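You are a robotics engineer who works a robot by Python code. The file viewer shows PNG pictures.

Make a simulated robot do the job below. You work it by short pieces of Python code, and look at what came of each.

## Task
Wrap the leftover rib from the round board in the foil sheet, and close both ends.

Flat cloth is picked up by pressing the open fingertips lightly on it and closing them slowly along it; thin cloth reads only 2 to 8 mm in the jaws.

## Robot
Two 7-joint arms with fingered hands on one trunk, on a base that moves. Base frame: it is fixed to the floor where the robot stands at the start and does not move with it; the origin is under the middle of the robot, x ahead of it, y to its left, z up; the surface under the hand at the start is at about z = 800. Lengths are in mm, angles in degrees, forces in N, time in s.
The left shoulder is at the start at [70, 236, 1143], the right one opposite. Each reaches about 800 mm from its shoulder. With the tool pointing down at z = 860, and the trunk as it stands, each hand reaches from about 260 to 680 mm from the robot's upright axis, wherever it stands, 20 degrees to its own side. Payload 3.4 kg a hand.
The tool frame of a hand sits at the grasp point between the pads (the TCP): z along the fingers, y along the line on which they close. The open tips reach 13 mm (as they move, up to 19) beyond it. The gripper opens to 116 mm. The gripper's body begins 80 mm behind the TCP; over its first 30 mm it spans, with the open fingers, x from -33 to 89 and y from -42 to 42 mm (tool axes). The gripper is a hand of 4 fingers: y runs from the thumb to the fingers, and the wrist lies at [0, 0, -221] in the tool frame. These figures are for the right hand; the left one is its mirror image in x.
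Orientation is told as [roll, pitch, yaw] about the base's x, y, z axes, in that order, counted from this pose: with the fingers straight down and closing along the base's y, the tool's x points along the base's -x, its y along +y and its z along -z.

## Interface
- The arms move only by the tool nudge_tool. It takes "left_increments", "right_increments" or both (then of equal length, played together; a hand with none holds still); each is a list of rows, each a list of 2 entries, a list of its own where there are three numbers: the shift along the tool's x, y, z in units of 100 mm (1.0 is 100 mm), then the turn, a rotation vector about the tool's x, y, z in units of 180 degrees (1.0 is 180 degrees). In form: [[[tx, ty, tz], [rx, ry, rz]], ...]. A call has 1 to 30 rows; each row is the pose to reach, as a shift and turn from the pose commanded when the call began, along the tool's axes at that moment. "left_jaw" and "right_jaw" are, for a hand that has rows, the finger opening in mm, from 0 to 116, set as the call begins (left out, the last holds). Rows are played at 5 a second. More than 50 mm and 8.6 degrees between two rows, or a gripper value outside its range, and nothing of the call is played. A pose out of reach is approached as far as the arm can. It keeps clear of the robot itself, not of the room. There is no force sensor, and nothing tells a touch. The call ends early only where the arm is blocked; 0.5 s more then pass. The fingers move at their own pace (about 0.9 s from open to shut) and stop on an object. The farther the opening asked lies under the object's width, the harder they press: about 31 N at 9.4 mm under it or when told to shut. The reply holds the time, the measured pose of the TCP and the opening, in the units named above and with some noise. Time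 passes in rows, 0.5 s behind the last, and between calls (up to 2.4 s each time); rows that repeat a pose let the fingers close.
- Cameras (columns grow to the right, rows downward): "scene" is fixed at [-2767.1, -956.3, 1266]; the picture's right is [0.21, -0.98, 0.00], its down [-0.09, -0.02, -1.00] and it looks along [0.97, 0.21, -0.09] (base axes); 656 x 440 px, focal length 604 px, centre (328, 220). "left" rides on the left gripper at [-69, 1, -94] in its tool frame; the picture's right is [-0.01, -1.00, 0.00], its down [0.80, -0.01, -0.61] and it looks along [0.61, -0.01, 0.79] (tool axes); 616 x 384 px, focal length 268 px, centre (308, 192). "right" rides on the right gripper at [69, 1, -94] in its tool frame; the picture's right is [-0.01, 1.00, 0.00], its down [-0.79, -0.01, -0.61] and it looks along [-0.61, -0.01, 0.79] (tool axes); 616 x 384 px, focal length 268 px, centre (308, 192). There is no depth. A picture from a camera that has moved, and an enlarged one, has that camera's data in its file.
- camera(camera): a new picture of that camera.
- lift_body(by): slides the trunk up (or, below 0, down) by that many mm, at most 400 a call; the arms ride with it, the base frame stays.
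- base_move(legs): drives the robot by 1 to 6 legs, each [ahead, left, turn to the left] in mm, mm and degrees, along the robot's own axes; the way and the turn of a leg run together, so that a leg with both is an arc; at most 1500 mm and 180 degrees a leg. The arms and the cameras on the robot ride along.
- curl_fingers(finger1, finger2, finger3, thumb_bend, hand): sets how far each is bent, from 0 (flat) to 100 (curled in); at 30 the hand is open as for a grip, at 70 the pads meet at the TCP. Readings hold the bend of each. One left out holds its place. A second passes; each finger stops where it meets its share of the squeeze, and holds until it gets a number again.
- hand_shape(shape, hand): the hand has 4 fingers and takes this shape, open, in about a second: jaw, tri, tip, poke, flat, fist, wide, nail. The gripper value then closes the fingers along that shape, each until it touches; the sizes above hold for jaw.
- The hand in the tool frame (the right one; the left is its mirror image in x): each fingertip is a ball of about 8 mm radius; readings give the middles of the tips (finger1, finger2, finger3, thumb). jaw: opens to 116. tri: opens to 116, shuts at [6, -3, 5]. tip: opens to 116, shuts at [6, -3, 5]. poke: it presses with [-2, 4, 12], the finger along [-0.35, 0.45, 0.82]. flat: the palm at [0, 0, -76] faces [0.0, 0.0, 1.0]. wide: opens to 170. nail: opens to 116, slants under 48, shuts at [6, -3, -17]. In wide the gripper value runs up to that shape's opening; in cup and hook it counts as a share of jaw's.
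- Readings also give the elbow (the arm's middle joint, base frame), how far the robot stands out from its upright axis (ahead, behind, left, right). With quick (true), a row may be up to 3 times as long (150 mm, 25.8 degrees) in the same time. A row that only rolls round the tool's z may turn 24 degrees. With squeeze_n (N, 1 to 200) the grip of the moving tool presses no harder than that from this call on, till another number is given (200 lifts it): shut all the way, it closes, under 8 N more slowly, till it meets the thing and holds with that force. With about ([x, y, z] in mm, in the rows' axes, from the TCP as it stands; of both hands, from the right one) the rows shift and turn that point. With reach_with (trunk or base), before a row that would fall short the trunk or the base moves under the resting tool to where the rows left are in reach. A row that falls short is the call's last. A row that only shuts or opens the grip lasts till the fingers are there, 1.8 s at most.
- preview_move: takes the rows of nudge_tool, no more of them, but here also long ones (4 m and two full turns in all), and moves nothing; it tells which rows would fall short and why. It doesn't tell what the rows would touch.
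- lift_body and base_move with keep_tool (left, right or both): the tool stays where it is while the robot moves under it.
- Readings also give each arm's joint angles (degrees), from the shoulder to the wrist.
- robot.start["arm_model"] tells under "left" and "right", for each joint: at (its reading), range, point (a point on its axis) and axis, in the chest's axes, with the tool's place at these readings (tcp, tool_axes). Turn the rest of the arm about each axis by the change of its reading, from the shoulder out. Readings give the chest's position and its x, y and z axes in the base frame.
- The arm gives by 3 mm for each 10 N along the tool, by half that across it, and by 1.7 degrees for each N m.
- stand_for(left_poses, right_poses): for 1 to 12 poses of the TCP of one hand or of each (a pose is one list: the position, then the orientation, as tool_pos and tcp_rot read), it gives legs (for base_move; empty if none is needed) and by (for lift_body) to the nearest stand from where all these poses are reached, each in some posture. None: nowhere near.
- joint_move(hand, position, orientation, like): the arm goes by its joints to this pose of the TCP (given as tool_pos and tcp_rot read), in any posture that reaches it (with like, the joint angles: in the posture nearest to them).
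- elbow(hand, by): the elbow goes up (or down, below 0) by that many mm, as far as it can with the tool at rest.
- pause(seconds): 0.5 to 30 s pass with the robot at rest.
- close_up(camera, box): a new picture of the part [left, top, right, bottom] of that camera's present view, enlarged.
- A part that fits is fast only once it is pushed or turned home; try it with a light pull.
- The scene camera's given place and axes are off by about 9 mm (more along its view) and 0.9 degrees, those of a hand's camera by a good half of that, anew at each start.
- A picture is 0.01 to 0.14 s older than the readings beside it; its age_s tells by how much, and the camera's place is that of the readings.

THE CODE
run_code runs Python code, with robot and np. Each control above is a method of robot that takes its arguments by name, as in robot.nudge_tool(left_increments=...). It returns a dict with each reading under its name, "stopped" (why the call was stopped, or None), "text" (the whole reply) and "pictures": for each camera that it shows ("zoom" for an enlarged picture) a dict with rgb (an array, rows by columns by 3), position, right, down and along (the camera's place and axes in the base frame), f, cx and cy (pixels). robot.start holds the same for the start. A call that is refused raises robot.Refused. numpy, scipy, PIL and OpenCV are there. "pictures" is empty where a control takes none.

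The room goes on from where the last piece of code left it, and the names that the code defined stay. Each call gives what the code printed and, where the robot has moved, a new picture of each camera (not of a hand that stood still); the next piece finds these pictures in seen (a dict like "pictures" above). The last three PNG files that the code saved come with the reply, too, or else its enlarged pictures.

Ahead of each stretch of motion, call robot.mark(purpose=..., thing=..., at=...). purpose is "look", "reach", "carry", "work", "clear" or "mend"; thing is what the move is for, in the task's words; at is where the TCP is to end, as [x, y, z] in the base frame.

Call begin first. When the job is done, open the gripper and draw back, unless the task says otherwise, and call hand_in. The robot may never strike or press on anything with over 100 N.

Request:
begin()

```text
The code runs in /workdir/runs/start0.
time: 0.0
left_tool_pos: [410.6, 39.3, 1123.4]
left_tcp_rot: [0.2, -0.1, 0.0]
left_grip_width: 116.2
left_shape: jaw
left_bend: [30.0, 30.0, 30.0, 30.0]
left_fingertips: [[-19.5, 65.9, 4.7], [18.9, 66.3, 5.3], [18.8, -66.0, 5.1], [-18.6, -66.6, 4.8]]
left_joint angles: [102.1, 19.6, -67.6, 93.3, -75.9, 115.2, -10.9]
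left_elbow: [330.6, 302.8, 1208.9]
right_tool_pos: [337.1, -326.2, 1035.4]
right_tcp_rot: [0.1, 0.0, 0.0]
right_grip_width: 115.8
right_shape: jaw
right_bend: [30.0, 30.0, 30.0, 30.0]
right_fingertips: [[18.5, 66.2, 4.9], [-18.7, 66.4, 4.6], [-18.8, -66.0, 4.4], [19.2, -66.3, 4.6]]
right_joint angles: [11.6, 112.6, 4.2, 128.9, -62.5, 88.3, 126.9]
right_elbow: [77.2, -487.4, 1254.9]
trunk travel left (down, up): [-650.0, 290.0]
robot x, y, heading: [0.3, -1.2, -0.0]
stands out: [505.0, 263.0, 371.0, 565.0]
chest position: [2.6, -1.2, 1144.0]
chest axes: [[1.0, 0.0, -0.0022], [0.0, 1.0, 0.0011], [0.0022, -0.0011, 1.0]]
at 0 s; pictures: scene, right, left
```

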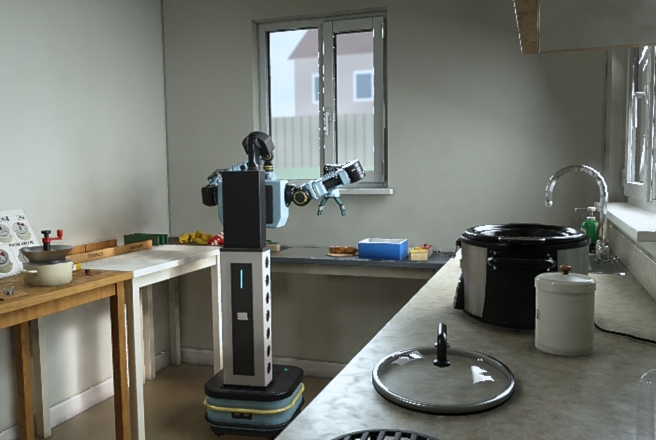

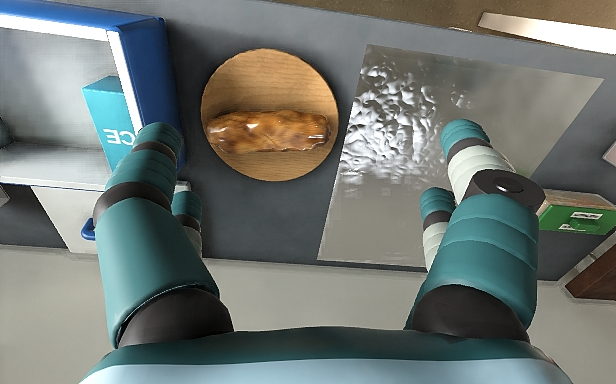

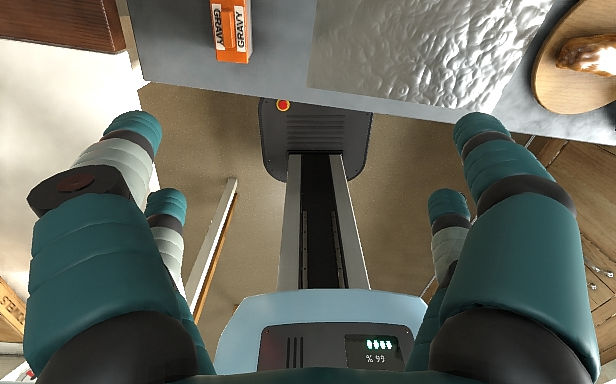

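```python
import numpy as np, json
from PIL import Image
s=robot.start
print(s.keys())
for k,v in s['pictures'].items():
    print(k,{kk:(np.round(vv,4).tolist() if kk!='rgb' else vv.shape) for kk,vv in v.items()})
print(json.dumps(s['arm_model'],default=lambda o:np.array(o).tolist()))
for k,v in s['pictures'].items():
    Image.fromarray(v['rgb']).resize((v['rgb'].shape[1]*2,v['rgb'].shape[0]*2),Image.LANCZOS).save(f'{k}0.png')
```

```text
dict_keys(['stopped', 'text', 'time', 'left_tool_pos', 'left_tcp_rot', 'left_grip_width', 'left_shape', 'left_bend', 'left_fingertips', 'left_joint angles', 'left_elbow', 'right_tool_pos', 'right_tcp_rot', 'right_grip_width', 'right_shape', 'right_bend', 'right_fingertips', 'right_joint angles', 'right_elbow', 'trunk travel left (down, up)', 'robot x, y, heading', 'stands out', 'chest position', 'chest axes', 'pictures', 'arm_model'])
scene {'position': [-2767.1, -956.3, 1266.0], 'right': [0.2092, -0.9779, 0.0], 'down': [-0.0902, -0.0193, -0.9957], 'along': [0.9737, 0.2083, -0.0923], 'f': 604.4, 'cx': 328.0, 'cy': 220.0, 'age_s': 0.034, 'rgb': (440, 656, 3)}
right {'position': [268.4, -327.4, 1130.8], 'right': [0.0067, 1.0, 0.003], 'down': [0.7958, -0.0072, 0.6055], 'along': [0.6055, -0.0017, -0.7958], 'f': 267.8, 'cx': 308.0, 'cy': 192.0, 'age_s': 0.025, 'rgb': (384, 616, 3)}
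left {'position': [478.1, 40.2, 1217.0], 'right': [0.0099, -1.0, 0.0001], 'down': [-0.7955, -0.0079, 0.606], 'along': [-0.606, -0.006, -0.7955], 'f': 267.8, 'cx': 308.0, 'cy': 192.0, 'age_s': 0.024, 'rgb': (384, 616, 3)}
{"left": {"at": [102.14, 19.56, -67.59, 93.27, -75.9, 115.18, -10.87], "range": [[-66.0, 170.0], [-23.0, 147.0], [-147.0, 147.0], [2.0, 144.0], [-164.0, 164.0], [-115.0, 115.0], [-172.0, 172.0]], "point": [[67.5, 170.5, 0.0], [67.5, 237.4, 0.0], [143.1, 264.8, 16.4], [325.7, 304.0, 67.2], [368.8, 225.9, 115.1], [403.6, 42.5, 203.2], [403.8, 42.5, 148.2]], "axis": [[0.0, -1.0, 0.0011], [-0.2124, 0.0011, 0.9772], [-0.9208, -0.335, -0.1998], [0.3211, -0.3601, -0.8759], [-0.1685, 0.8884, -0.427], [0.9821, 0.1884, 0.0043], [-0.0045, 0.0009, 1.0]], "slides": [false, false, false, false, false, false, false], "tcp": [404.6, 42.4, -18.2], "tool_axes": [[-1.0, 0.0002, -0.0045], [0.0002, 1.0, -0.0009], [0.0045, -0.0009, -1.0]]}, "right": {"at": [11.63, 112.63, 4.18, 128.92, -62.55, 88.27, 126.93], "range": [[-66.0, 170.0], [-23.0, 147.0], [-147.0, 147.0], [2.0, 144.0], [-164.0, 164.0], [-115.0, 115.0], [-172.0, 172.0]], "point": [[67.5, -167.9, 0.4], [67.5, -234.8, 0.5], [61.1, -310.5, 31.5], [73.7, -486.4, 111.5], [166.8, -448.0, 122.0], [331.5, -323.8, 116.3], [331.7, -323.8, 61.3]], "axis": [[0.0, -1.0, 0.0011], [-0.979, -0.0002, -0.2036], [-0.0783, -0.9226, 0.3777], [-0.2588, 0.3847, 0.886], [0.7982, 0.6017, -0.028], [-0.602, 0.7985, -0.0022], [0.0031, -0.0005, -1.0]], "slides": [false, false, false, false, false, false, false], "tcp": [332.2, -323.9, -105.2], "tool_axes": [[-1.0, -0.0014, -0.0031], [-0.0014, 1.0, -0.0005], [0.0031, -0.0005, -1.0]]}}
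at 0 s; pictures: scene0.png, right0.png, left0.png
```

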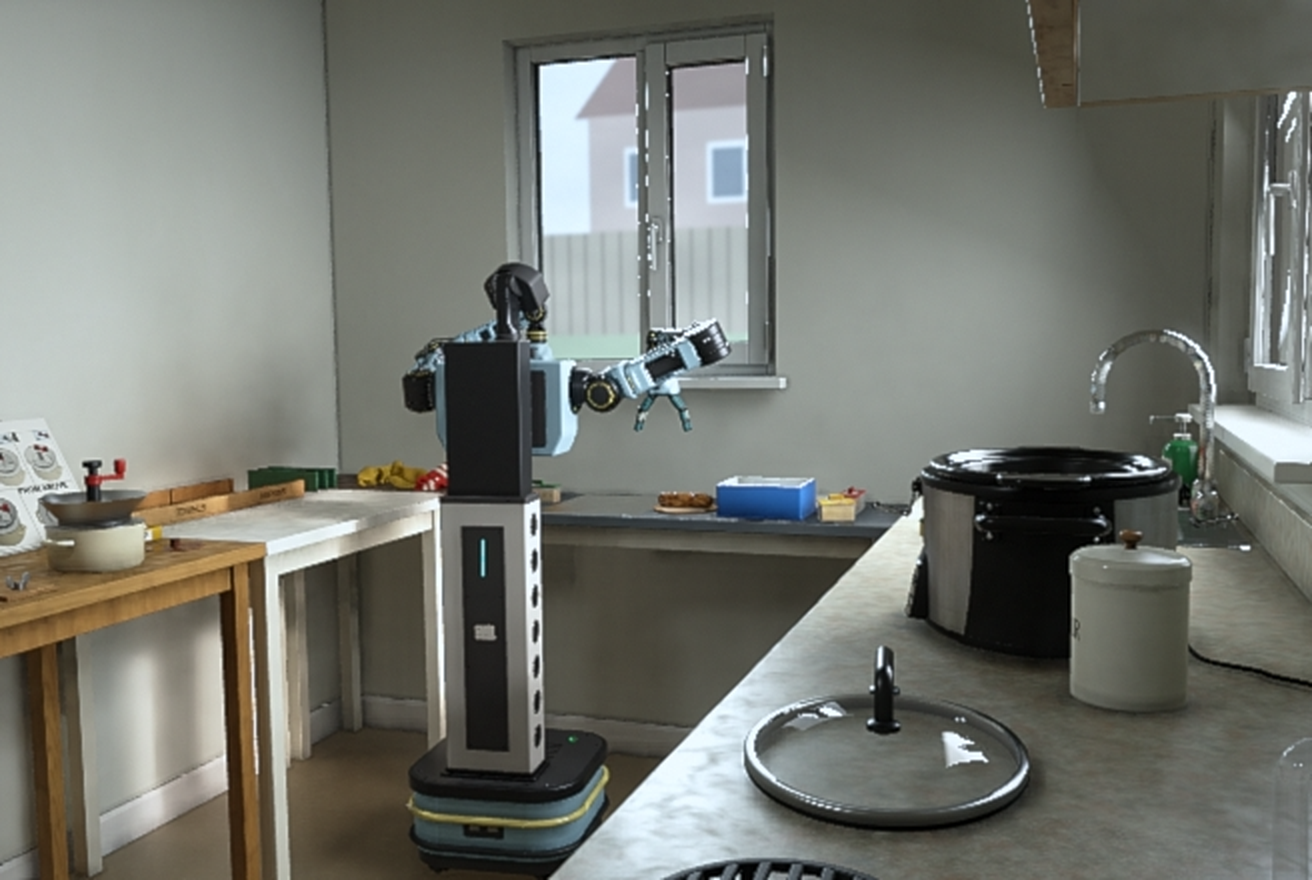

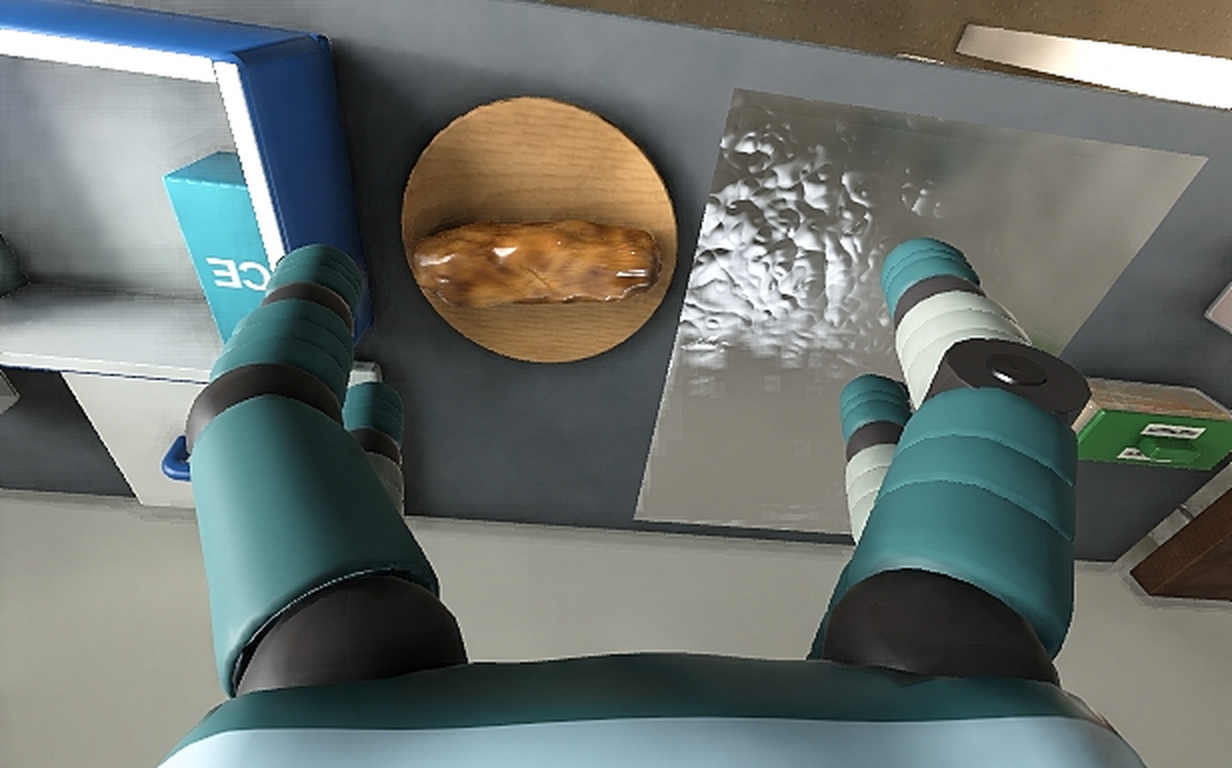

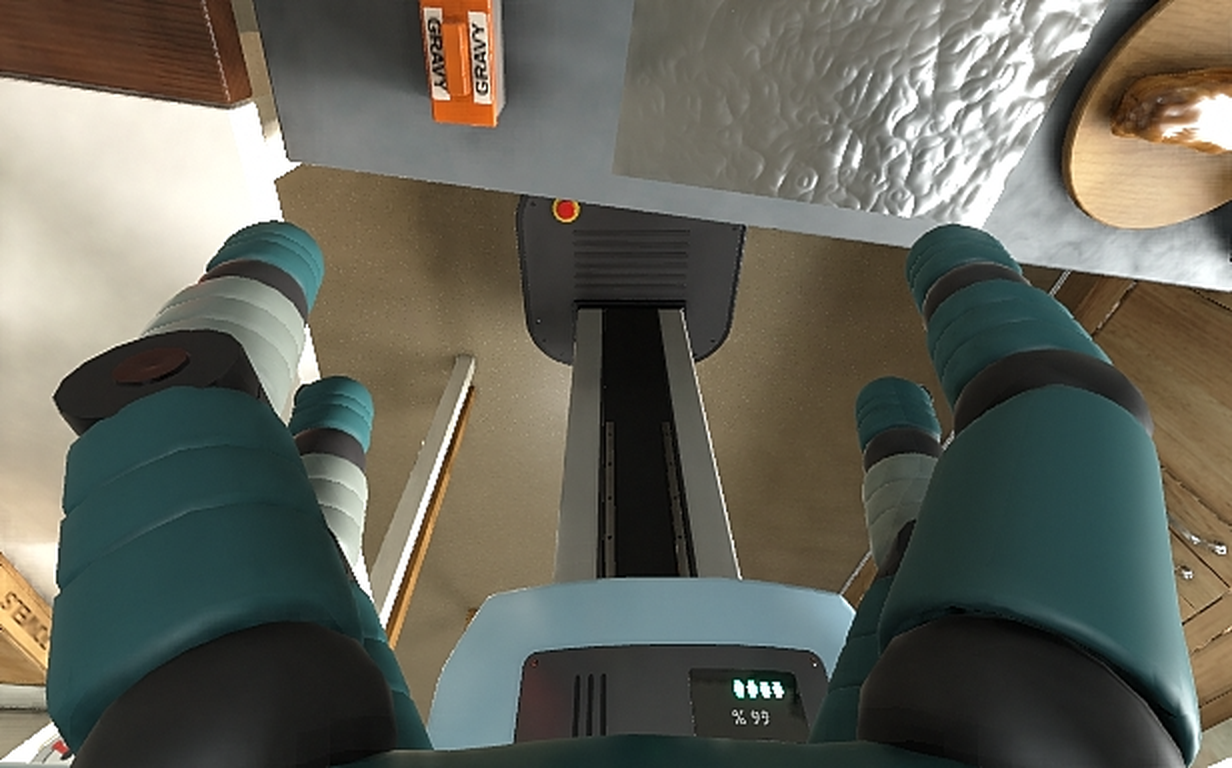

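```python
P0=s['pictures']
def ray(p,u,v):
    d=np.array(p['along'])+np.array(p['right'])*(u-p['cx'])/p['f']+np.array(p['down'])*(v-p['cy'])/p['f']
    return np.array(p['position'],float),d/np.linalg.norm(d)
def onz(p,u,v,z):
    o,d=ray(p,u,v); return o+d*(z-o[2])/d[2]
def proj(p,X):
    X=np.array(X,float)-np.array(p['position']); z=X@np.array(p['along'])
    return np.stack([p['cx']+p['f']*(X@np.array(p['right']))/z,p['cy']+p['f']*(X@np.array(p['down']))/z],-1)
def tri(*obs):
    A=np.zeros((3,3));b=np.zeros(3)
    R=[]
    for p,u,v in obs:
        o,d=ray(p,u,v);M=np.eye(3)-np.outer(d,d);A+=M;b+=M@o;R.append((o,M))
    X=np.linalg.solve(A,b)
    return X,[float(np.linalg.norm(M@(X-o))) for o,M in R]
def cu(cam,box,name=None):
    r=robot.close_up(camera=cam,box=box); p=r['pictures']['zoom']
    if name: Image.fromarray(p['rgb']).save(name)
    return p
z1=cu('right',[190,35,360,195],'z1.png')
z2=cu('left',[460,0,616,150],'z2.png')
z3=cu('scene',[255,215,455,290],'z3.png')
for z in (z1,z2,z3): print(z['rgb'].shape,z['f'],z['cx'],z['cy'],z['position'])
```

```text
(384, 616, 3) 642.7 387.2 376.8 [ 268.4 -327.4 1130.8]
(384, 616, 3) 685.5 -172.5 491.5 [ 478.1   40.2 1217. ]
(440, 656, 3) 1982.6 239.4 113.4 [-2767.1  -956.3  1266. ]
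at 0 s; pictures: z1.png, z2.png, z3.png
```

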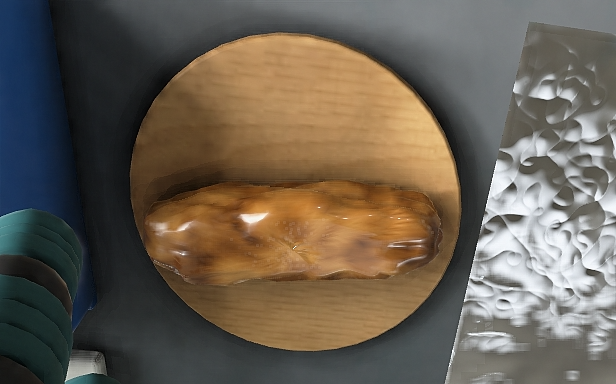

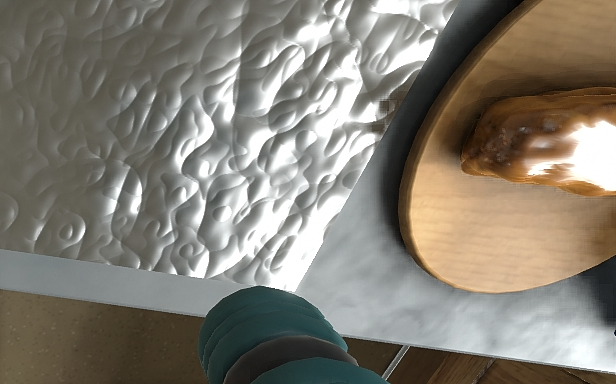

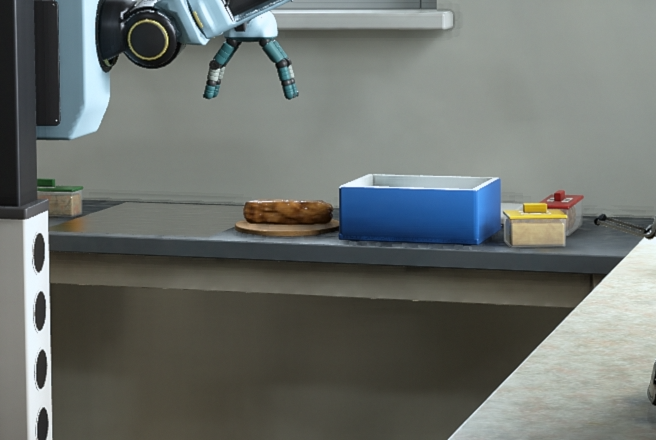

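```python
R0,L0,S0=P0['right'],P0['left'],P0['scene']
z4=cu('right',[556,55,616,105],'z4.png')
z5=cu('left',[280,60,360,110],'z5.png')
z6=cu('right',[290,215,450,290],'z6.png')
print('NL',tri((R0,1209/2,157/2),(L0,612/2,174/2)))
print('NR',tri((z1,529,22),(z2,296,291)))
for z in (795,800,805):
    print(z,[np.round(onz(R0,u/2,v/2,z),1) for u,v in [(735,88),(1209,157),(636,519),(1060,355),(850,533)]])
    print(z,[np.round(onz(L0,u/2,v/2,z),1) for u,v in [(612,174),(634,0),(1108,5),(290,160),(1232,288)]])
```

```text
NL (array([357.345254  ,  40.89706654, 784.06147804]), [2.7125390515129717, 2.71253905151302])
NR (array([ 318.30740441, -260.29921371,  791.95972391]), [0.45307555358447676, 0.45307555358449275])
795 [array([ 318.1, -260.7,  795. ]), array([356.6,  27.4, 795. ]), array([ 689.5, -309.7,  795. ]), array([499.3,   9. , 795. ]), array([713.5, -95. , 795. ])]
795 [array([357.9,  42.1, 795. ]), array([466. ,  28.6, 795. ]), array([ 466.4, -276.6,  795. ]), array([365.7, 284. , 795. ]), array([ 267.1, -498.8,  795. ])]
800 [array([ 317.4, -261.7,  800. ]), array([355.3,  22.1, 800. ]), array([ 683.2, -310. ,  800. ]), array([495.8,   4. , 800. ]), array([706.9, -98.5, 800. ])]
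800 [array([359.4,  42. , 800. ]), array([466.1,  28.7, 800. ]), array([ 466.5, -272.8,  800. ]), array([367.1, 281.1, 800. ]), array([ 269.6, -492.4,  800. ])]
805 [array([ 316.6, -262.7,  805. ]), array([354. ,  16.9, 805. ]), array([ 676.9, -310.3,  805. ]), array([492.4,  -1. , 805. ]), array([ 700.2, -102. ,  805. ])]
805 [array([360.8,  42. , 805. ]), array([466.3,  28.8, 805. ]), array([ 466.7, -269.1,  805. ]), array([368.4, 278.2, 805. ]), array([ 272.1, -486.1,  805. ])]
at 0 s; pictures: z4.png, z5.png, z6.png
```

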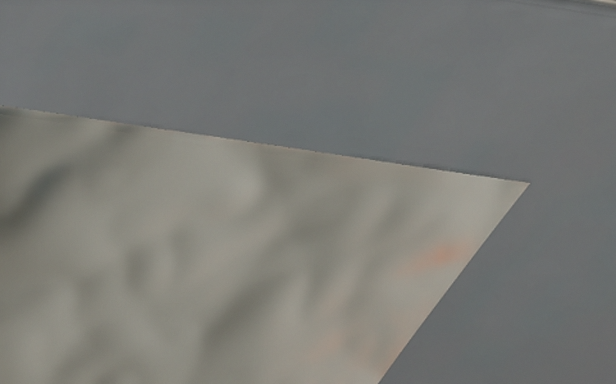

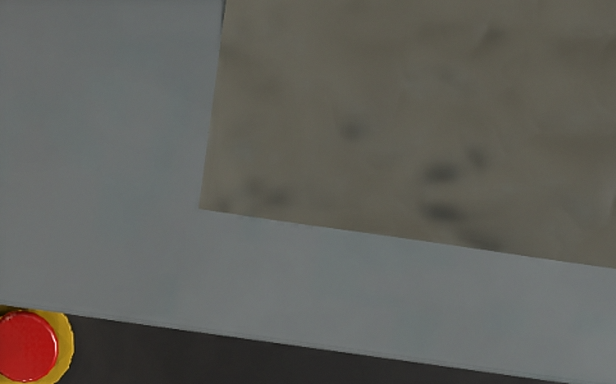

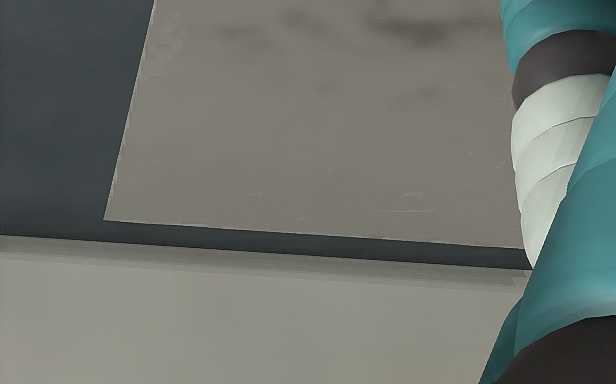

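```python
np.set_printoptions(precision=1,suppress=True)
print('NL',tri((z4,530,183),(z5,200,208)))
print('FR',onz(z6,104,220,792))
print('table far edge',onz(z6,0,236,792),onz(z6,530,270,792))
# rib ends
print('rib left end',tri((z1,441,232),(z2,462,160)), tri((z1,441,232),(z3,333-89,211)))
print('rib right end',tri((z1,145,232),(z3,333,211)))
for z in (815,825,835):
    print(z,[onz(z1,u,v,z) for u,v in [(145,232),(441,232),(230,183),(230,285),(360,181),(360,279)]])
print('board',[onz(z1,u,v,803) for u,v in [(130,180),(461,200),(280,33),(310,351)]])
# box
print('box top near-left',tri((R0,236/2,60/2),(z3,339,186)))
print('box bottom near-left',tri((R0,330/2,38/2),(z3,339,240)))
print('box top far-left',tri((R0,300/2,378/2),(z3,371,174)))
for z in (880,900,920):
    print('counter',z,onz(S0,275,440,z),onz(S0,462,250,z))
print('cab floor',[onz(L0,u/2,v/2,0) for u,v in [(1068,272),(842,592),(520,200),(745,228),(527,330),(735,330)]])
print('rib h',tri((z1,290,232),(z3,288,200)),tri((z1,290,232),(z3,288,223)))
z7=cu('scene',[320,235,370,265],'z7.png')
z8=cu('left',[330,100,616,384],'z8.png')
```

```text
NL (array([357.5,  40.9, 784.7]), [2.800285586450139, 2.8002855864500504])
FR [ 694.  -311.5  792. ]
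table far edge [ 706.4 -365.3  792. ] [738.2 -82.1 792. ]
rib left end (array([ 404.7, -297.7,  824.6]), [4.2634698922259515, 4.263469892225962]) (array([ 417.3, -290.6,  802.2]), [7.523409824744588, 7.523409824744534])
rib right end (array([ 408. , -443.8,  813.1]), [11.283718824100815, 11.283718824100767])
815 [array([ 411.8, -454.9,  815. ]), array([ 413. , -299.1,  815. ]), array([ 385.8, -406.1,  815. ]), array([ 443.7, -415.1,  815. ]), array([ 385.3, -340.9,  815. ]), array([ 440.6, -342.7,  815. ])]
825 [array([ 407.2, -450.9,  825. ]), array([ 408.4, -300. ,  825. ]), array([ 382.1, -403.6,  825. ]), array([ 438.2, -412.3,  825. ]), array([ 381.6, -340.4,  825. ]), array([ 435.1, -342.2,  825. ])]
835 [array([ 402.7, -446.9,  835. ]), array([ 403.9, -300.9,  835. ]), array([ 378.3, -401.2,  835. ]), array([ 432.6, -409.6,  835. ]), array([ 377.9, -340. ,  835. ]), array([ 429.7, -341.7,  835. ])]
board [array([ 388.2, -460.8,  803. ]), array([ 400.4, -288.2,  803. ]), array([ 320.7, -375.6,  803. ]), array([ 497.2, -376. ,  803. ])]
box top near-left (array([ 292.1, -472. ,  870.8]), [11.556310717100052, 11.556310717100157])
box bottom near-left (array([ 291.7, -471.9,  783.2]), [10.115703231052674, 10.115703231052779])
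box top far-left (array([ 448.3, -500. ,  874.4]), [13.223114890964709, 13.223114890964707])
counter 880 [-1984.   -712.7   880. ] [  -1.  -982.1  880. ]
counter 900 [-2024.6  -725.3   900. ] [-144.3 -980.7  900. ]
counter 920 [-2065.2  -737.9   920. ] [-287.6 -979.4  920. ]
cab floor [array([  -91.1, -1079.3,     0. ]), array([-1500.7,  -896.3,     0. ]), array([ 72.5, 253.5,   0. ]), array([  12.4, -266. ,    0. ]), array([-271.2,  268.9,    0. ]), array([-265.8, -282.9,    0. ])]
rib h (array([ 404.2, -368.1,  826.7]), [8.781855390207358, 8.781855390207257]) (array([ 420.4, -369.8,  787.6]), [13.524957383090081, 13.524957383089996])
at 0 s; pictures: z7.png, z8.png
```

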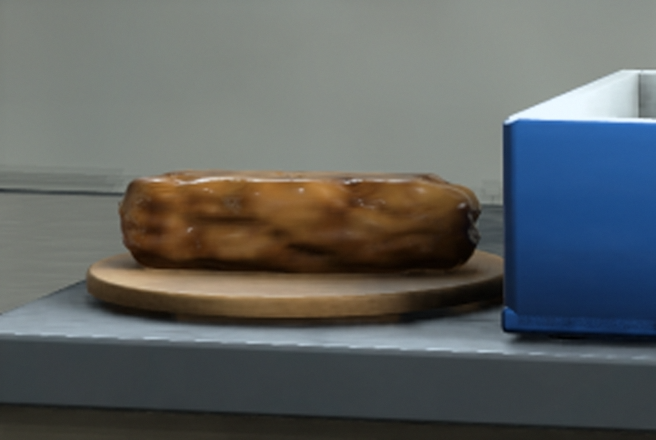

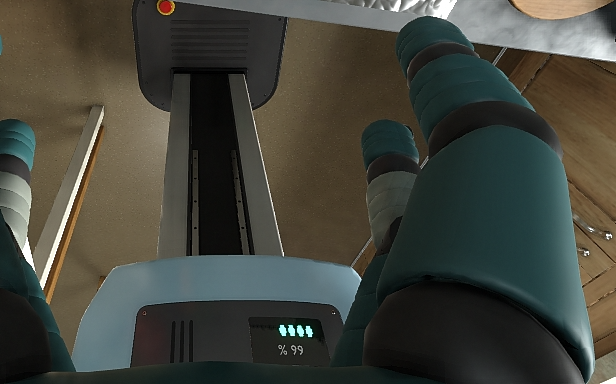

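```python
from scipy.spatial.transform import Rotation as Ro, Slerp
from scipy.interpolate import PchipInterpolator
RZ0=np.diag([-1.,1,-1])
def rpy2R(r): return Ro.from_euler('xyz',r,degrees=True).as_matrix()@RZ0
def R2rpy(R): return Ro.from_matrix(R@RZ0).as_euler('xyz',degrees=True)
TH=-7.3
def setframe(c,th):
    global C0,TH,RT
    C0=np.array([c[0],c[1],0.]);TH=th;RT=Ro.from_euler('z',th,degrees=True).as_matrix()
setframe((526,-135),-7.3)
def W(a,b,z): return C0+RT@np.array([a,b,z],float)     # foil frame -> base
def F(X): return (np.array(X,float)-C0)@RT
def ORI(yaw,lean_a=0,lean_b=0):
    # lean_a>0: fingers point toward +a ; lean_b>0: fingers point toward +b
    return RT@Ro.from_euler('y',-lean_a,degrees=True).as_matrix()@Ro.from_euler('x',lean_b,degrees=True).as_matrix()@Ro.from_euler('z',yaw,degrees=True).as_matrix()@RZ0
def pose6(p,R): return [float(x) for x in p]+[float(x) for x in R2rpy(R)]
def PS(sgn):
    return [pose6(W(-165,75*sgn,803),ORI(90)),pose6(W(-60,75*sgn,930),ORI(90)),pose6(W(35,75*sgn,840),ORI(90)),pose6(W(165,75*sgn,803),ORI(90)),pose6(W(60,75*sgn,930),ORI(90)),pose6(W(0,115*sgn,803),ORI(90))]
r=robot.stand_for(left_poses=PS(1),right_poses=PS(-1)+[pose6([410,-376,820],rpy2R([0,0,90]))])
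print(r['text'])

# own kinematic model
AM=s['arm_model']
def fk(h,q):
    m=AM[h];T=np.eye(4);pts=[]
    for i in range(7):
        ax=np.array(m['axis'][i]);ax=ax/np.linalg.norm(ax);pt=np.array(m['point'][i])
        pts.append(T[:3,:3]@pt+T[:3,3])
        R=Ro.from_rotvec(ax*np.radians(q[i]-m['at'][i])).as_matrix()
        Ti=np.eye(4);Ti[:3,:3]=R;Ti[:3,3]=pt-R@pt;T=T@Ti
    return T[:3,:3]@np.array(m['tcp'])+T[:3,3],T[:3,:3]@np.array(m['tool_axes']).T,np.array(pts)
from scipy.optimize import least_squares
def ik(h,p,R,q0):
    lo,hi=np.array(AM[h]['range']).T
    def f(q):
        a,b,_=fk(h,q);return np.r_[a-p,200*Ro.from_matrix(b@R.T).as_rotvec(),0.01*(q-q0)]
    r=least_squares(f,np.clip(q0,lo+1,hi-1),bounds=(lo,hi));return r.x,np.linalg.norm(r.fun[:6])
for cz in (1144,1080):
  for h,sg in (('left',1),('right',-1)):
    q=np.array(AM[h]['at'])
    for x,z in [(450,850),(290,803),(260,803),(380,930),(600,803),(620,803),(640,803)]:
        q,e=ik(h,np.array([x,75*sg,z-cz]),rpy2R([0,0,90]),q);print(cz,h,x,z,q,round(e,1),fk(h,q)[2][3])
```

```text
legs: [[300.0, -150.0, 0.0]]
by: 200.0
1144 left 450 850 [  72.2   29.1  -81.9   98.2 -105.4   91.6   67.8] 0.0 [309.6 345.5 -73.1]
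1144 left 290 803 [  61.7   37.1  -90.1  129.2 -118.2   91.    91.9] 0.0 [ 275.1  379.3 -111.3]
1144 left 260 803 [  60.3   37.1  -91.9  134.2 -120.7   92.3   96.8] 0.0 [ 271.6  379.5 -117.3]
1144 left 380 930 [ 75.1  33.2 -73.9 116.7 -97.7 102.5  81. ] 0.0 [305.5 363.9 -54.5]
1144 left 600 803 [  74.5    0.7  -81.4   33.1 -105.5   81.7   32.4] 0.0 [332.7 212.2 -68.3]
1144 left 620 803 [  76.2  -10.1  -77.8   11.4 -107.1   78.5   21.7] 5.7 [325.8 161.5 -56.4]
1144 left 640 803 [  75.8   -9.8  -71.9   11.4 -113.2   76.5   21. ] 18.5 [326.6 163.9 -55.7]
1144 right 450 850 [-66.  147.   51.7 110.9 -79.1  52.7  68.5] 42.5 [ 295.4 -364.9   83.1]
1144 right 290 803 [-66.  147.   44.2 136.1 -99.7  47.   98.4] 37.0 [ 295.3 -367.    80. ]
1144 right 260 803 [ -66.   147.    43.7  140.7 -103.5   47.3  104.1] 38.3 [ 295.2 -367.1   79.8]
1144 right 380 930 [-66.  147.   67.3 118.  -75.9  72.3  78.8] 3.7 [ 294.6 -361.6   90.1]
1144 right 600 803 [-66.  147.   43.2  97.1 -74.   36.6  52.1] 123.3 [ 295.2 -367.3   79.6]
1144 right 620 803 [-66.  147.   43.1  95.5 -73.2  35.7  50.5] 133.6 [ 295.2 -367.3   79.6]
1144 right 640 803 [-66.  147.   42.9  94.  -72.6  34.7  48.9] 144.4 [ 295.2 -367.4   79.5]
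1080 left 450 850 [ 79.7  29.4 -79.8  99.9 -97.9  96.6  69.2] 0.0 [316.5 347.2 -39.7]
1080 left 290 803 [  71.    37.   -85.9  133.7 -106.    95.    95.4] 0.0 [291.1 379.2 -74.4]
1080 left 260 803 [  70.1   36.6  -87.1  138.9 -107.2   96.   101. ] 0.0 [290.7 377.3 -79. ]
1080 left 380 930 [ 84.1  32.  -71.  115.  -87.8 106.5  82.5] 0.0 [313.5 359.3 -15.9]
1080 left 600 803 [  81.1    5.   -82.7   41.8 -100.8   87.8   36.5] 0.0 [339.8 232.7 -38.6]
1080 left 620 803 [  82.7   -6.5  -82.3   18.9 -100.4   86.1   25.2] 0.0 [334.5 178.3 -29.5]
1080 left 640 803 [  82.8   -9.9  -77.2   11.4 -105.4   83.4   21.1] 12.1 [330.9 162.7 -26.1]
1080 right 450 850 [-66.  147.   62.  107.7 -74.8  65.9  67.3] 24.6 [ 295.  -362.5   87.6]
1080 right 290 803 [-66.  147.   57.7 136.1 -88.9  60.6  97.2] 11.7 [ 295.2 -363.4   85.7]
1080 right 260 803 [-66.  147.   58.1 141.4 -91.3  60.6 103.1] 13.0 [ 295.2 -363.3   85.9]
1080 right 380 930 [-60.4 146.9  72.8 115.3 -67.5  79.8  76.4] 0.0 [ 283.8 -361.1  114.2]
1080 right 600 803 [-66.  147.   51.   93.7 -71.9  46.8  50.4] 99.8 [ 295.4 -365.1   82.8]
1080 right 620 803 [-66.  147.   50.6  92.  -71.4  45.3  48.7] 110.3 [ 295.4 -365.2   82.6]
1080 right 640 803 [-66.  147.   50.1  90.5 -70.9  43.8  47.2] 121.2 [ 295.4 -365.3   82.4]
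at 0 s; pictures: scene
```

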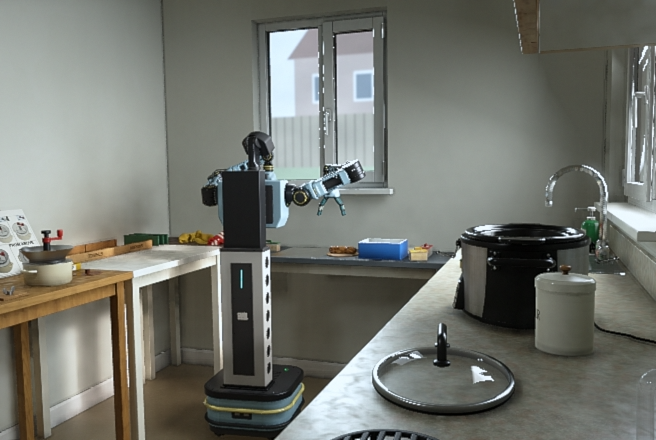

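```python
def rel(x,y,z,yaw=90): return [x,y,z,0,0,yaw]
for x in (230,250,270,290,590,600,610,620,630):
    r=robot.stand_for(left_poses=[rel(x,75,803)],right_poses=[rel(x,-75,803)])
    print(x,r['text'].replace('\n',' '))
for cz in (1144,):
    h='right';q=np.array([72,29,82,98,105,-91,-68.])
    for seed in ([60,40,80,110,105,-91,-68],[60,40,80,110,-75,91,110],[40,55,60,120,-75,91,110]):
      q=np.array(seed,float)
      for x,y,z in [(365,-254,930),(365,-254,818),(450,0,810),(290,-75,803),(380,-75,930),(600,-75,803),(615,-75,803)]:
        q,e=ik(h,np.array([x,y,z-cz]),rpy2R([0,0,90]),q);print(cz,h,x,y,z,q,round(e,1),fk(h,q)[2][3])
```

```text
230 legs: [] by: 0.0
250 legs: [] by: 0.0
270 legs: [] by: 0.0
290 legs: [] by: 0.0
590 legs: [[150.0, 0.0, 0.0]] by: 0.0
600 legs: [[150.0, 0.0, 0.0]] by: 0.0
610 legs: [[150.0, 0.0, 0.0]] by: 0.0
620 legs: [[150.0, 0.0, 0.0]] by: 0.0
630 legs: [[150.0, 0.0, 0.0]] by: 0.0
1144 right 365 -254 930 [  33.9   57.9  -26.7  129.7   76.  -115.  -126.8] 0.0 [ 176.1 -459.9 -114.4]
1144 right 365 -254 818 [  21.    59.6  -34.9  125.6   61.   -98.1 -131.9] 0.0 [ 144.5 -462.5 -133.2]
1144 right 450 0 810 [  47.2    7.2  -57.6   85.6   43.8 -105.6 -121. ] 0.0 [ 279.7 -245.1 -174.2]
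1144 right 290 -75 803 [  27.5   29.7  -59.7  129.5   42.2 -112.1 -105.1] 0.0 [ 196.2 -349.1 -214. ]
1144 right 380 -75 930 [  60.    28.   -58.7  117.1   72.1 -115.  -102.2] 0.0 [ 294.3 -341.6 -112.7]
1144 right 600 -75 803 [  70.4    0.2  -68.2   33.9   61.6  -85.3 -148.9] 0.0 [ 329.  -209.1  -80.7]
1144 right 615 -75 803 [  75.   -10.4  -66.4   11.4   61.5  -80.2 -158.9] 2.0 [ 325.9 -159.5  -56.4]
1144 right 365 -254 930 [-41.5 114.6  38.7 129.7 -79.   74.4  54.2] 0.0 [ 170.4 -475.9   83.7]
1144 right 365 -254 818 [-59.4 121.   34.  125.6 -93.9  57.7  60. ] 0.0 [ 212.5 -461.    59.3]
1144 right 450 0 810 [-66.  147.   48.9 116.1 -84.8  40.1  75.3] 103.7 [ 295.4 -365.6   81.9]
1144 right 290 -75 803 [-66.  147.   44.2 136.1 -99.7  47.   98.4] 37.0 [ 295.3 -367.    80. ]
1144 right 380 -75 930 [-66.  147.   67.3 118.  -75.9  72.3  78.8] 3.7 [ 294.6 -361.6   90.1]
1144 right 600 -75 803 [-66.  147.   43.2  97.1 -74.   36.6  52.1] 123.3 [ 295.2 -367.3   79.6]
1144 right 615 -75 803 [-66.  147.   43.1  95.9 -73.4  35.9  50.9] 131.0 [ 295.2 -367.3   79.6]
1144 right 365 -254 930 [-39.8 115.5  36.8 129.7 -78.3  73.4  54. ] 0.0 [ 170.4 -474.2   88.8]
1144 right 365 -254 818 [-58.1 122.   32.4 125.6 -93.3  56.6  60.1] 0.0 [ 214.3 -458.7   63.8]
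1144 right 450 0 810 [-66.  147.   48.9 116.1 -84.8  40.1  75.3] 103.7 [ 295.4 -365.6   81.9]
1144 right 290 -75 803 [-66.  147.   44.2 136.1 -99.7  47.   98.4] 37.0 [ 295.3 -367.    80. ]
1144 right 380 -75 930 [-66.  147.   67.3 118.  -75.9  72.3  78.8] 3.7 [ 294.6 -361.6   90.1]
1144 right 600 -75 803 [-66.  147.   43.2  97.1 -74.   36.6  52.1] 123.3 [ 295.2 -367.3   79.6]
1144 right 615 -75 803 [-66.  147.   43.1  95.9 -73.4  35.9  50.9] 131.0 [ 295.2 -367.3   79.6]
at 0 s; pictures: scene
```

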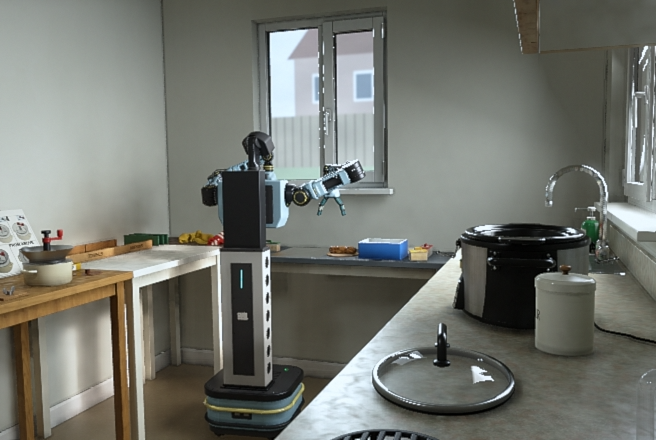

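```python
h='right'
for seed in ([60,40,-80,110,-105,91,68],[60,40,-80,110,-105,91,-110]):
      q=np.array(seed,float)
      for x,y,z in [(325,-254,930),(325,-254,818),(410,0,810),(245,-75,803),(340,-75,930),(560,-75,803),(575,-75,803)]:
        q,e=ik(h,np.array([x,y,z-1144]),rpy2R([0,0,90]),q);print(h,x,y,z,q,round(e,1),fk(h,q)[2][3])
for x in (550,560,570,580):
    r=robot.stand_for(left_poses=[rel(x,75,803)],right_poses=[rel(x,-75,803)])
    print(x,r['text'].replace('\n',' '))
CMD={h:(np.array(s[h+'_tool_pos'],float),rpy2R(s[h+'_tcp_rot'])) for h in ('left','right')}
def rows_of(h,poses):
    p0,R0_=CMD[h]
    return [[((np.array(p)-p0)@R0_/100).tolist(),(Ro.from_matrix(R0_.T@R).as_rotvec()/np.pi).tolist()] for p,R in poses]
Y=rpy2R([0,0,90])
ps=[(np.array(p,float),Y) for p in [(325,-254,930),(325,-254,818),(325,-254,880),(410,0,880),(410,0,810),(410,0,900),(245,-75,850),(245,-75,803),(340,-75,930),(440,-75,840),(570,-75,850),(570,-75,803)]]
print(robot.preview_move(right_increments=rows_of('right',ps))['text'])
ps=[(np.array(p,float),Y) for p in [(300,150,950),(245,75,850),(245,75,803),(340,75,930),(440,75,840),(570,75,850),(570,75,803)]]
print(robot.preview_move(left_increments=rows_of('left',ps))['text'])
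```

```text
right 325 -254 930 [ 69.4  79.1 -67.3 138.8 -90.5  94.5  58.9] 0.0 [ 144.3 -498.4  -16.1]
right 325 -254 818 [  56.8   76.4  -78.6  134.2 -110.1   80.4   58.6] 0.0 [ 147.2 -494.2  -44.4]
right 410 0 810 [  65.1   17.3  -82.9   95.7 -113.6   91.6   76.5] 0.0 [ 313.7 -289.2 -109.4]
right 245 -75 803 [  56.4   37.6  -90.4  136.8 -123.5   94.7   97.8] 0.0 [ 262.6 -379.2 -128.9]
right 340 -75 930 [ 71.1  34.5 -71.2 125.6 -98.2 105.2  87.4] 0.0 [ 298.5 -367.4  -68.1]
right 560 -75 803 [  70.8   12.9  -80.    58.6 -108.7   85.    44.9] 0.0 [ 327.1 -268.5  -83.8]
right 575 -75 803 [  71.8    9.5  -79.8   51.1 -108.3   84.2   41. ] 0.0 [ 329.9 -252.   -80. ]
right 325 -254 930 [ 69.2  79.  -67.1 138.8 -90.6  94.5  58.9] 0.0 [ 144.3 -498.4  -16.3]
right 325 -254 818 [  56.6   76.4  -78.5  134.2 -110.1   80.5   58.6] 0.0 [ 147.1 -494.2  -44.6]
right 410 0 810 [  65.    17.3  -82.8   95.7 -113.6   91.6   76.5] 0.0 [ 313.5 -289.2 -109.7]
right 245 -75 803 [  56.2   37.6  -90.3  136.8 -123.5   94.8   97.7] 0.0 [ 262.4 -379.2 -129.3]
right 340 -75 930 [ 71.   34.5 -71.1 125.6 -98.3 105.3  87.4] 0.0 [ 298.5 -367.3  -68.5]
right 560 -75 803 [  70.8   12.9  -79.9   58.6 -108.7   85.    44.8] 0.0 [ 327.1 -268.5  -84. ]
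right 575 -75 803 [  71.7    9.4  -79.7   51.1 -108.4   84.3   41. ] 0.0 [ 329.9 -252.   -80.2]
550 legs: [[75.0, 0.0, 0.0]] by: 0.0
560 legs: [[75.0, 0.0, 0.0]] by: 0.0
570 legs: [[75.0, 0.0, 0.0]] by: -100.0
580 legs: [[75.0, 0.0, 0.0]] by: -100.0
right hand would fall short: row 4, 5, 6, 7, 8, 9, 10, 11, 12 (row 4: joint 1, 2 at its end (1 is at the shoulder); short by 103.0 mm and 0.0 degrees; another posture of the arm reaches the last pose; with reach_with the robot looks for a place from which the rows are in reach)
right fingertips at the last pose, as now bent (base frame): [[502.0, -93.0, 799.0], [502.0, -55.0, 799.0], [634.0, -55.0, 799.0], [634.0, -93.0, 799.0]]
every row is in reach
left fingertips at the last pose, as now bent (base frame): [[501.0, 95.0, 798.0], [501.0, 57.0, 798.0], [633.0, 57.0, 798.0], [633.0, 95.0, 798.0]]
at 0 s; pictures: scene
```

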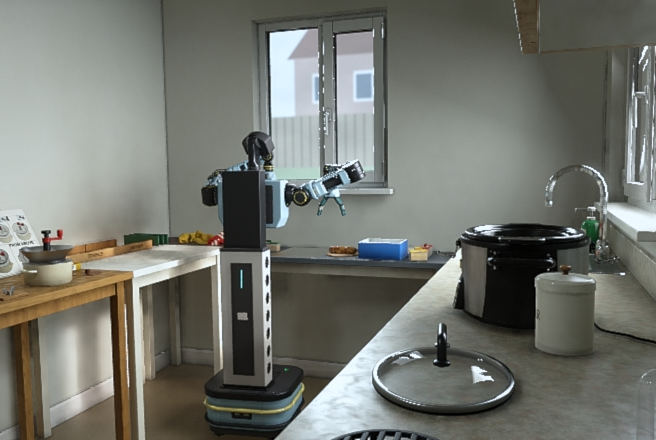

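```python
LOG=[]
def sync(r,hands=('left','right')):
    for h in hands: CMD[h]=(np.array(r[h+'_tool_pos'],float),rpy2R(r[h+'_tcp_rot']))
robot.mark(purpose='reach',thing='leftover rib on the round board',at=[410,-376,820])
r=robot.base_move(legs=[[120,-75,-7.3]])
print(r['text']); sync(r); LOG.append(r)
print(r['pictures'].keys())
```

```text
time: 2.2
left_tool_pos: [522.6, -94.0, 1123.1]
left_tcp_rot: [0.1, 0.1, -7.6]
left_grip_width: 116.2
left_shape: jaw
left_bend: [30.0, 30.0, 30.0, 30.0]
left_fingertips: [[-19.5, 65.9, 4.7], [18.9, 66.3, 5.3], [18.8, -66.0, 5.1], [-18.6, -66.6, 4.8]]
left_joint angles: [102.1, 19.5, -67.7, 93.1, -75.9, 115.2, -10.9]
left_elbow: [477.7, 178.1, 1209.8]
right_tool_pos: [402.8, -448.8, 1036.1]
right_tcp_rot: [0.2, 0.1, -7.4]
right_grip_width: 115.8
right_shape: jaw
right_bend: [30.0, 30.0, 30.0, 30.0]
right_fingertips: [[18.5, 66.2, 4.9], [-18.7, 66.4, 4.6], [-18.8, -66.0, 4.4], [19.2, -66.3, 4.6]]
right_joint angles: [11.5, 112.6, 4.3, 128.8, -62.5, 88.3, 126.8]
right_elbow: [122.4, -572.9, 1252.8]
trunk travel left (down, up): [-650.0, 290.0]
robot x, y, heading: [112.2, -82.6, -7.5]
stands out: [505.0, 263.0, 370.0, 565.0]
chest position: [113.4, -83.3, 1143.7]
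chest axes: [[0.9915, -0.1301, -0.0023], [0.1301, 0.9915, 0.0011], [0.0022, -0.0014, 1.0]]
dict_keys([])
at 2 s; pictures: scene, right, left
```

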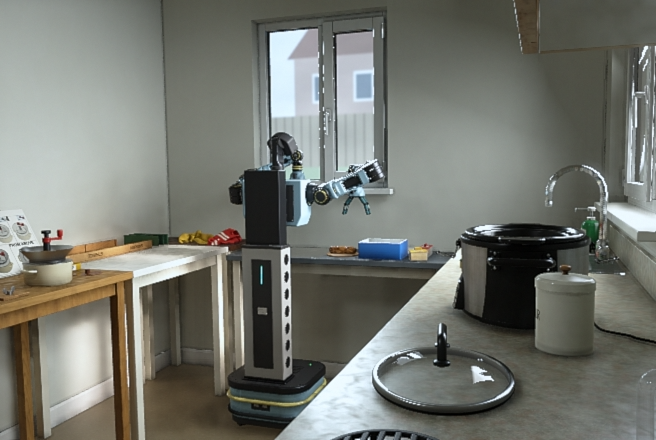

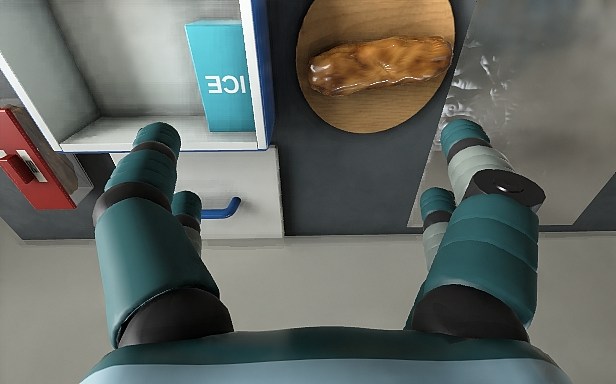

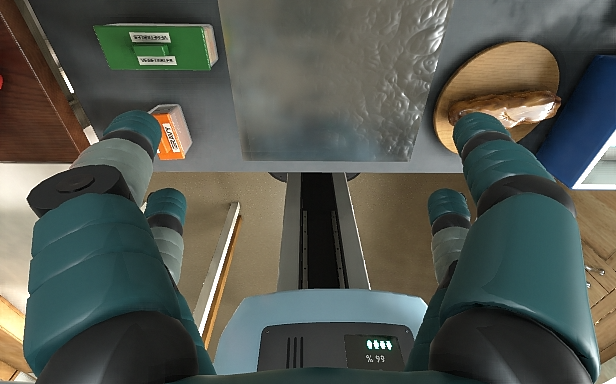

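```python
P1=dict(seen);R1,L1,S1=P1['right'],P1['left'],P1['scene']
y1=cu('left',[225,110,445,190],'y1.png')
y2=cu('right',[285,0,485,140],'y2.png')
y3=cu('right',[395,150,616,260],'y3.png')
```

```text
at 2 s; pictures: y1.png, y2.png, y3.png
```

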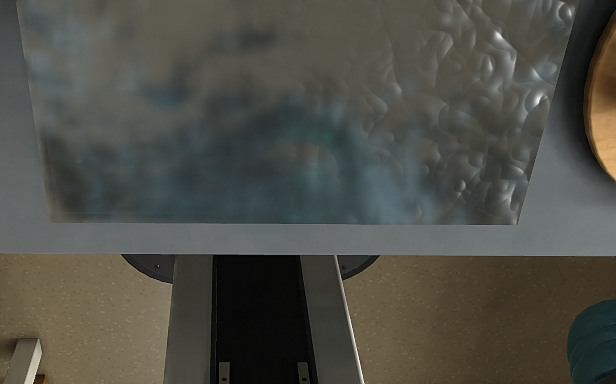

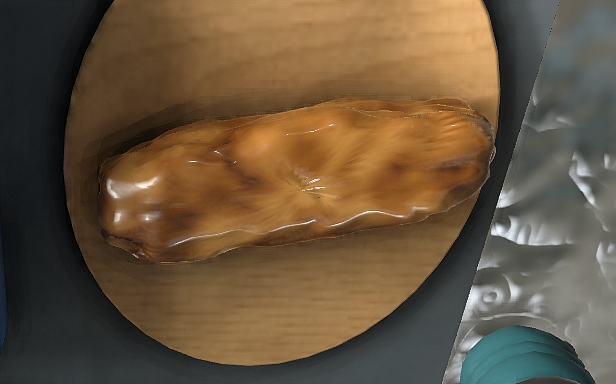

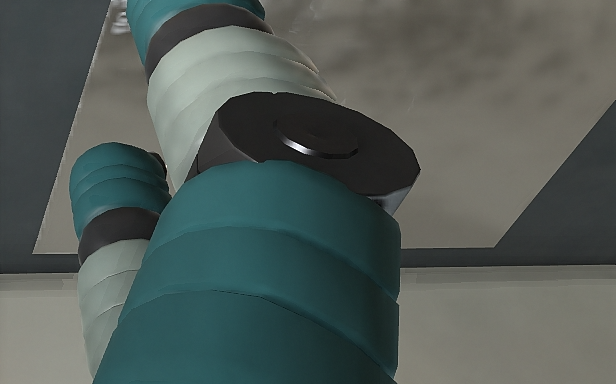

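```python
y4=cu('left',[425,30,585,150],'y4.png')
y5=cu('scene',[300,170,460,280],'y5.png')
y6=cu('scene',[140,300,380,440],'y6.png')
```

```text
at 2 s; pictures: y4.png, y5.png, y6.png
```

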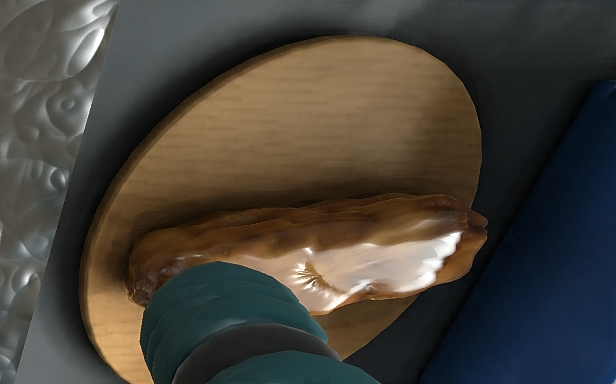

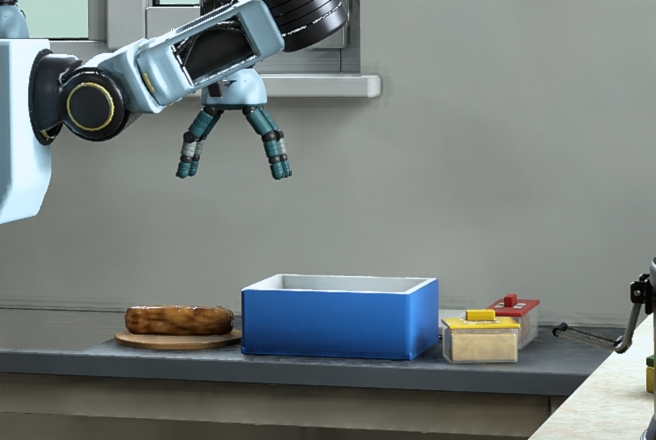

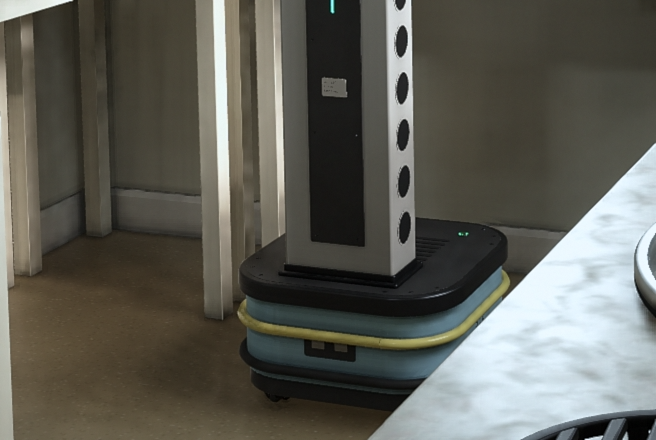

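```python
def meta(p): return {k:v for k,v in p.items() if k!='rgb'}
def corr(p,c):
    B=np.array([p['right'],p['down'],p['along']],float).T
    U,_,Vt=np.linalg.svd(B);B=U@Vt
    B2=B@Ro.from_rotvec(np.radians(c[:3])).as_matrix()
    q=dict(p);q['right'],q['down'],q['along']=B2.T;q['position']=np.array(p['position'])+B@c[3:]
    return q
OBS=[('NL','right',z4,530,183),('NL','left',z5,200,208),('NL','left',y1,50,221),
('NR','right',z1,529,22),('NR','left',z2,296,291),('NR','left',y1,517,225),
('FR','right',z6,104,220),('FR','right',y3,33,253),('FL','right',y3,494,247),
('pole','right',z1,294,245),('pole','right',y2,307,188),('pole','left',y4,312,274)]
def foilpts(x):
    cx,cy,th,la,lb,zt=x;R=Ro.from_euler('z',th,degrees=True).as_matrix()
    return {k:np.array([cx,cy,zt])+R@np.array([sa*la/2,sb*lb/2,0]) for k,(sa,sb) in dict(NL=(-1,1),NR=(-1,-1),FR=(1,-1),FL=(1,1)).items()}
def res(x):
    c={'right':x[:6],'left':x[6:12]};pts=foilpts(x[12:18]);pts['pole']=x[18:21];o=[]
    for k,cam,p,u,v in OBS:
        o+=list((proj(corr(p,c[cam]),pts[k])-[u,v])/p['f']*268/0.6)
    for cc in c.values(): o+=list(cc[:3]/0.35)+list(cc[3:]/3)
    return np.array(o)
x0=np.r_[np.zeros(12),526,-135,-7.3,378,303,790,410,-376,838]
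sol=least_squares(res,x0);x=sol.x
cov=np.linalg.inv(sol.jac.T@sol.jac)
np.set_printoptions(precision=2,suppress=True)
print(x);print(np.sqrt(np.diag(cov)));print(sol.fun)
CC={'right':x[:6],'left':x[6:12]}
print(foilpts(x[12:18]))
```

```text
[  -0.35    0.86    0.03    0.08    4.28   -1.02    0.13    0.15   -0.09
    1.67   -1.64    3.    529.65 -132.08   -7.24  379.09  298.39  797.15
  413.57 -367.8   843.7 ]
[0.21 0.21 0.18 2.39 2.18 2.38 0.29 0.24 0.21 2.58 2.49 2.42 2.91 2.74
 0.21 1.73 1.51 2.98 2.39 2.34 2.79]
[ 0.28  0.06 -0.22 -0.57  0.98  0.36 -0.18 -0.16 -0.26 -0.37 -0.16 -0.03
 -0.33 -0.7   0.17  0.4   0.26  0.37  1.05  0.95 -1.04 -0.52 -0.06  0.45
 -1.    2.45  0.07  0.03  1.43 -0.34  0.37  0.43 -0.25  0.56 -0.55  1.  ]
{'NL': array([360.43,  39.82, 797.15]), 'NR': array([ 322.81, -256.18,  797.15]), 'FR': array([ 698.87, -303.98,  797.15]), 'FL': array([736.49,  -7.97, 797.15])}
at 2 s; pictures: none, as the robot has not moved
```

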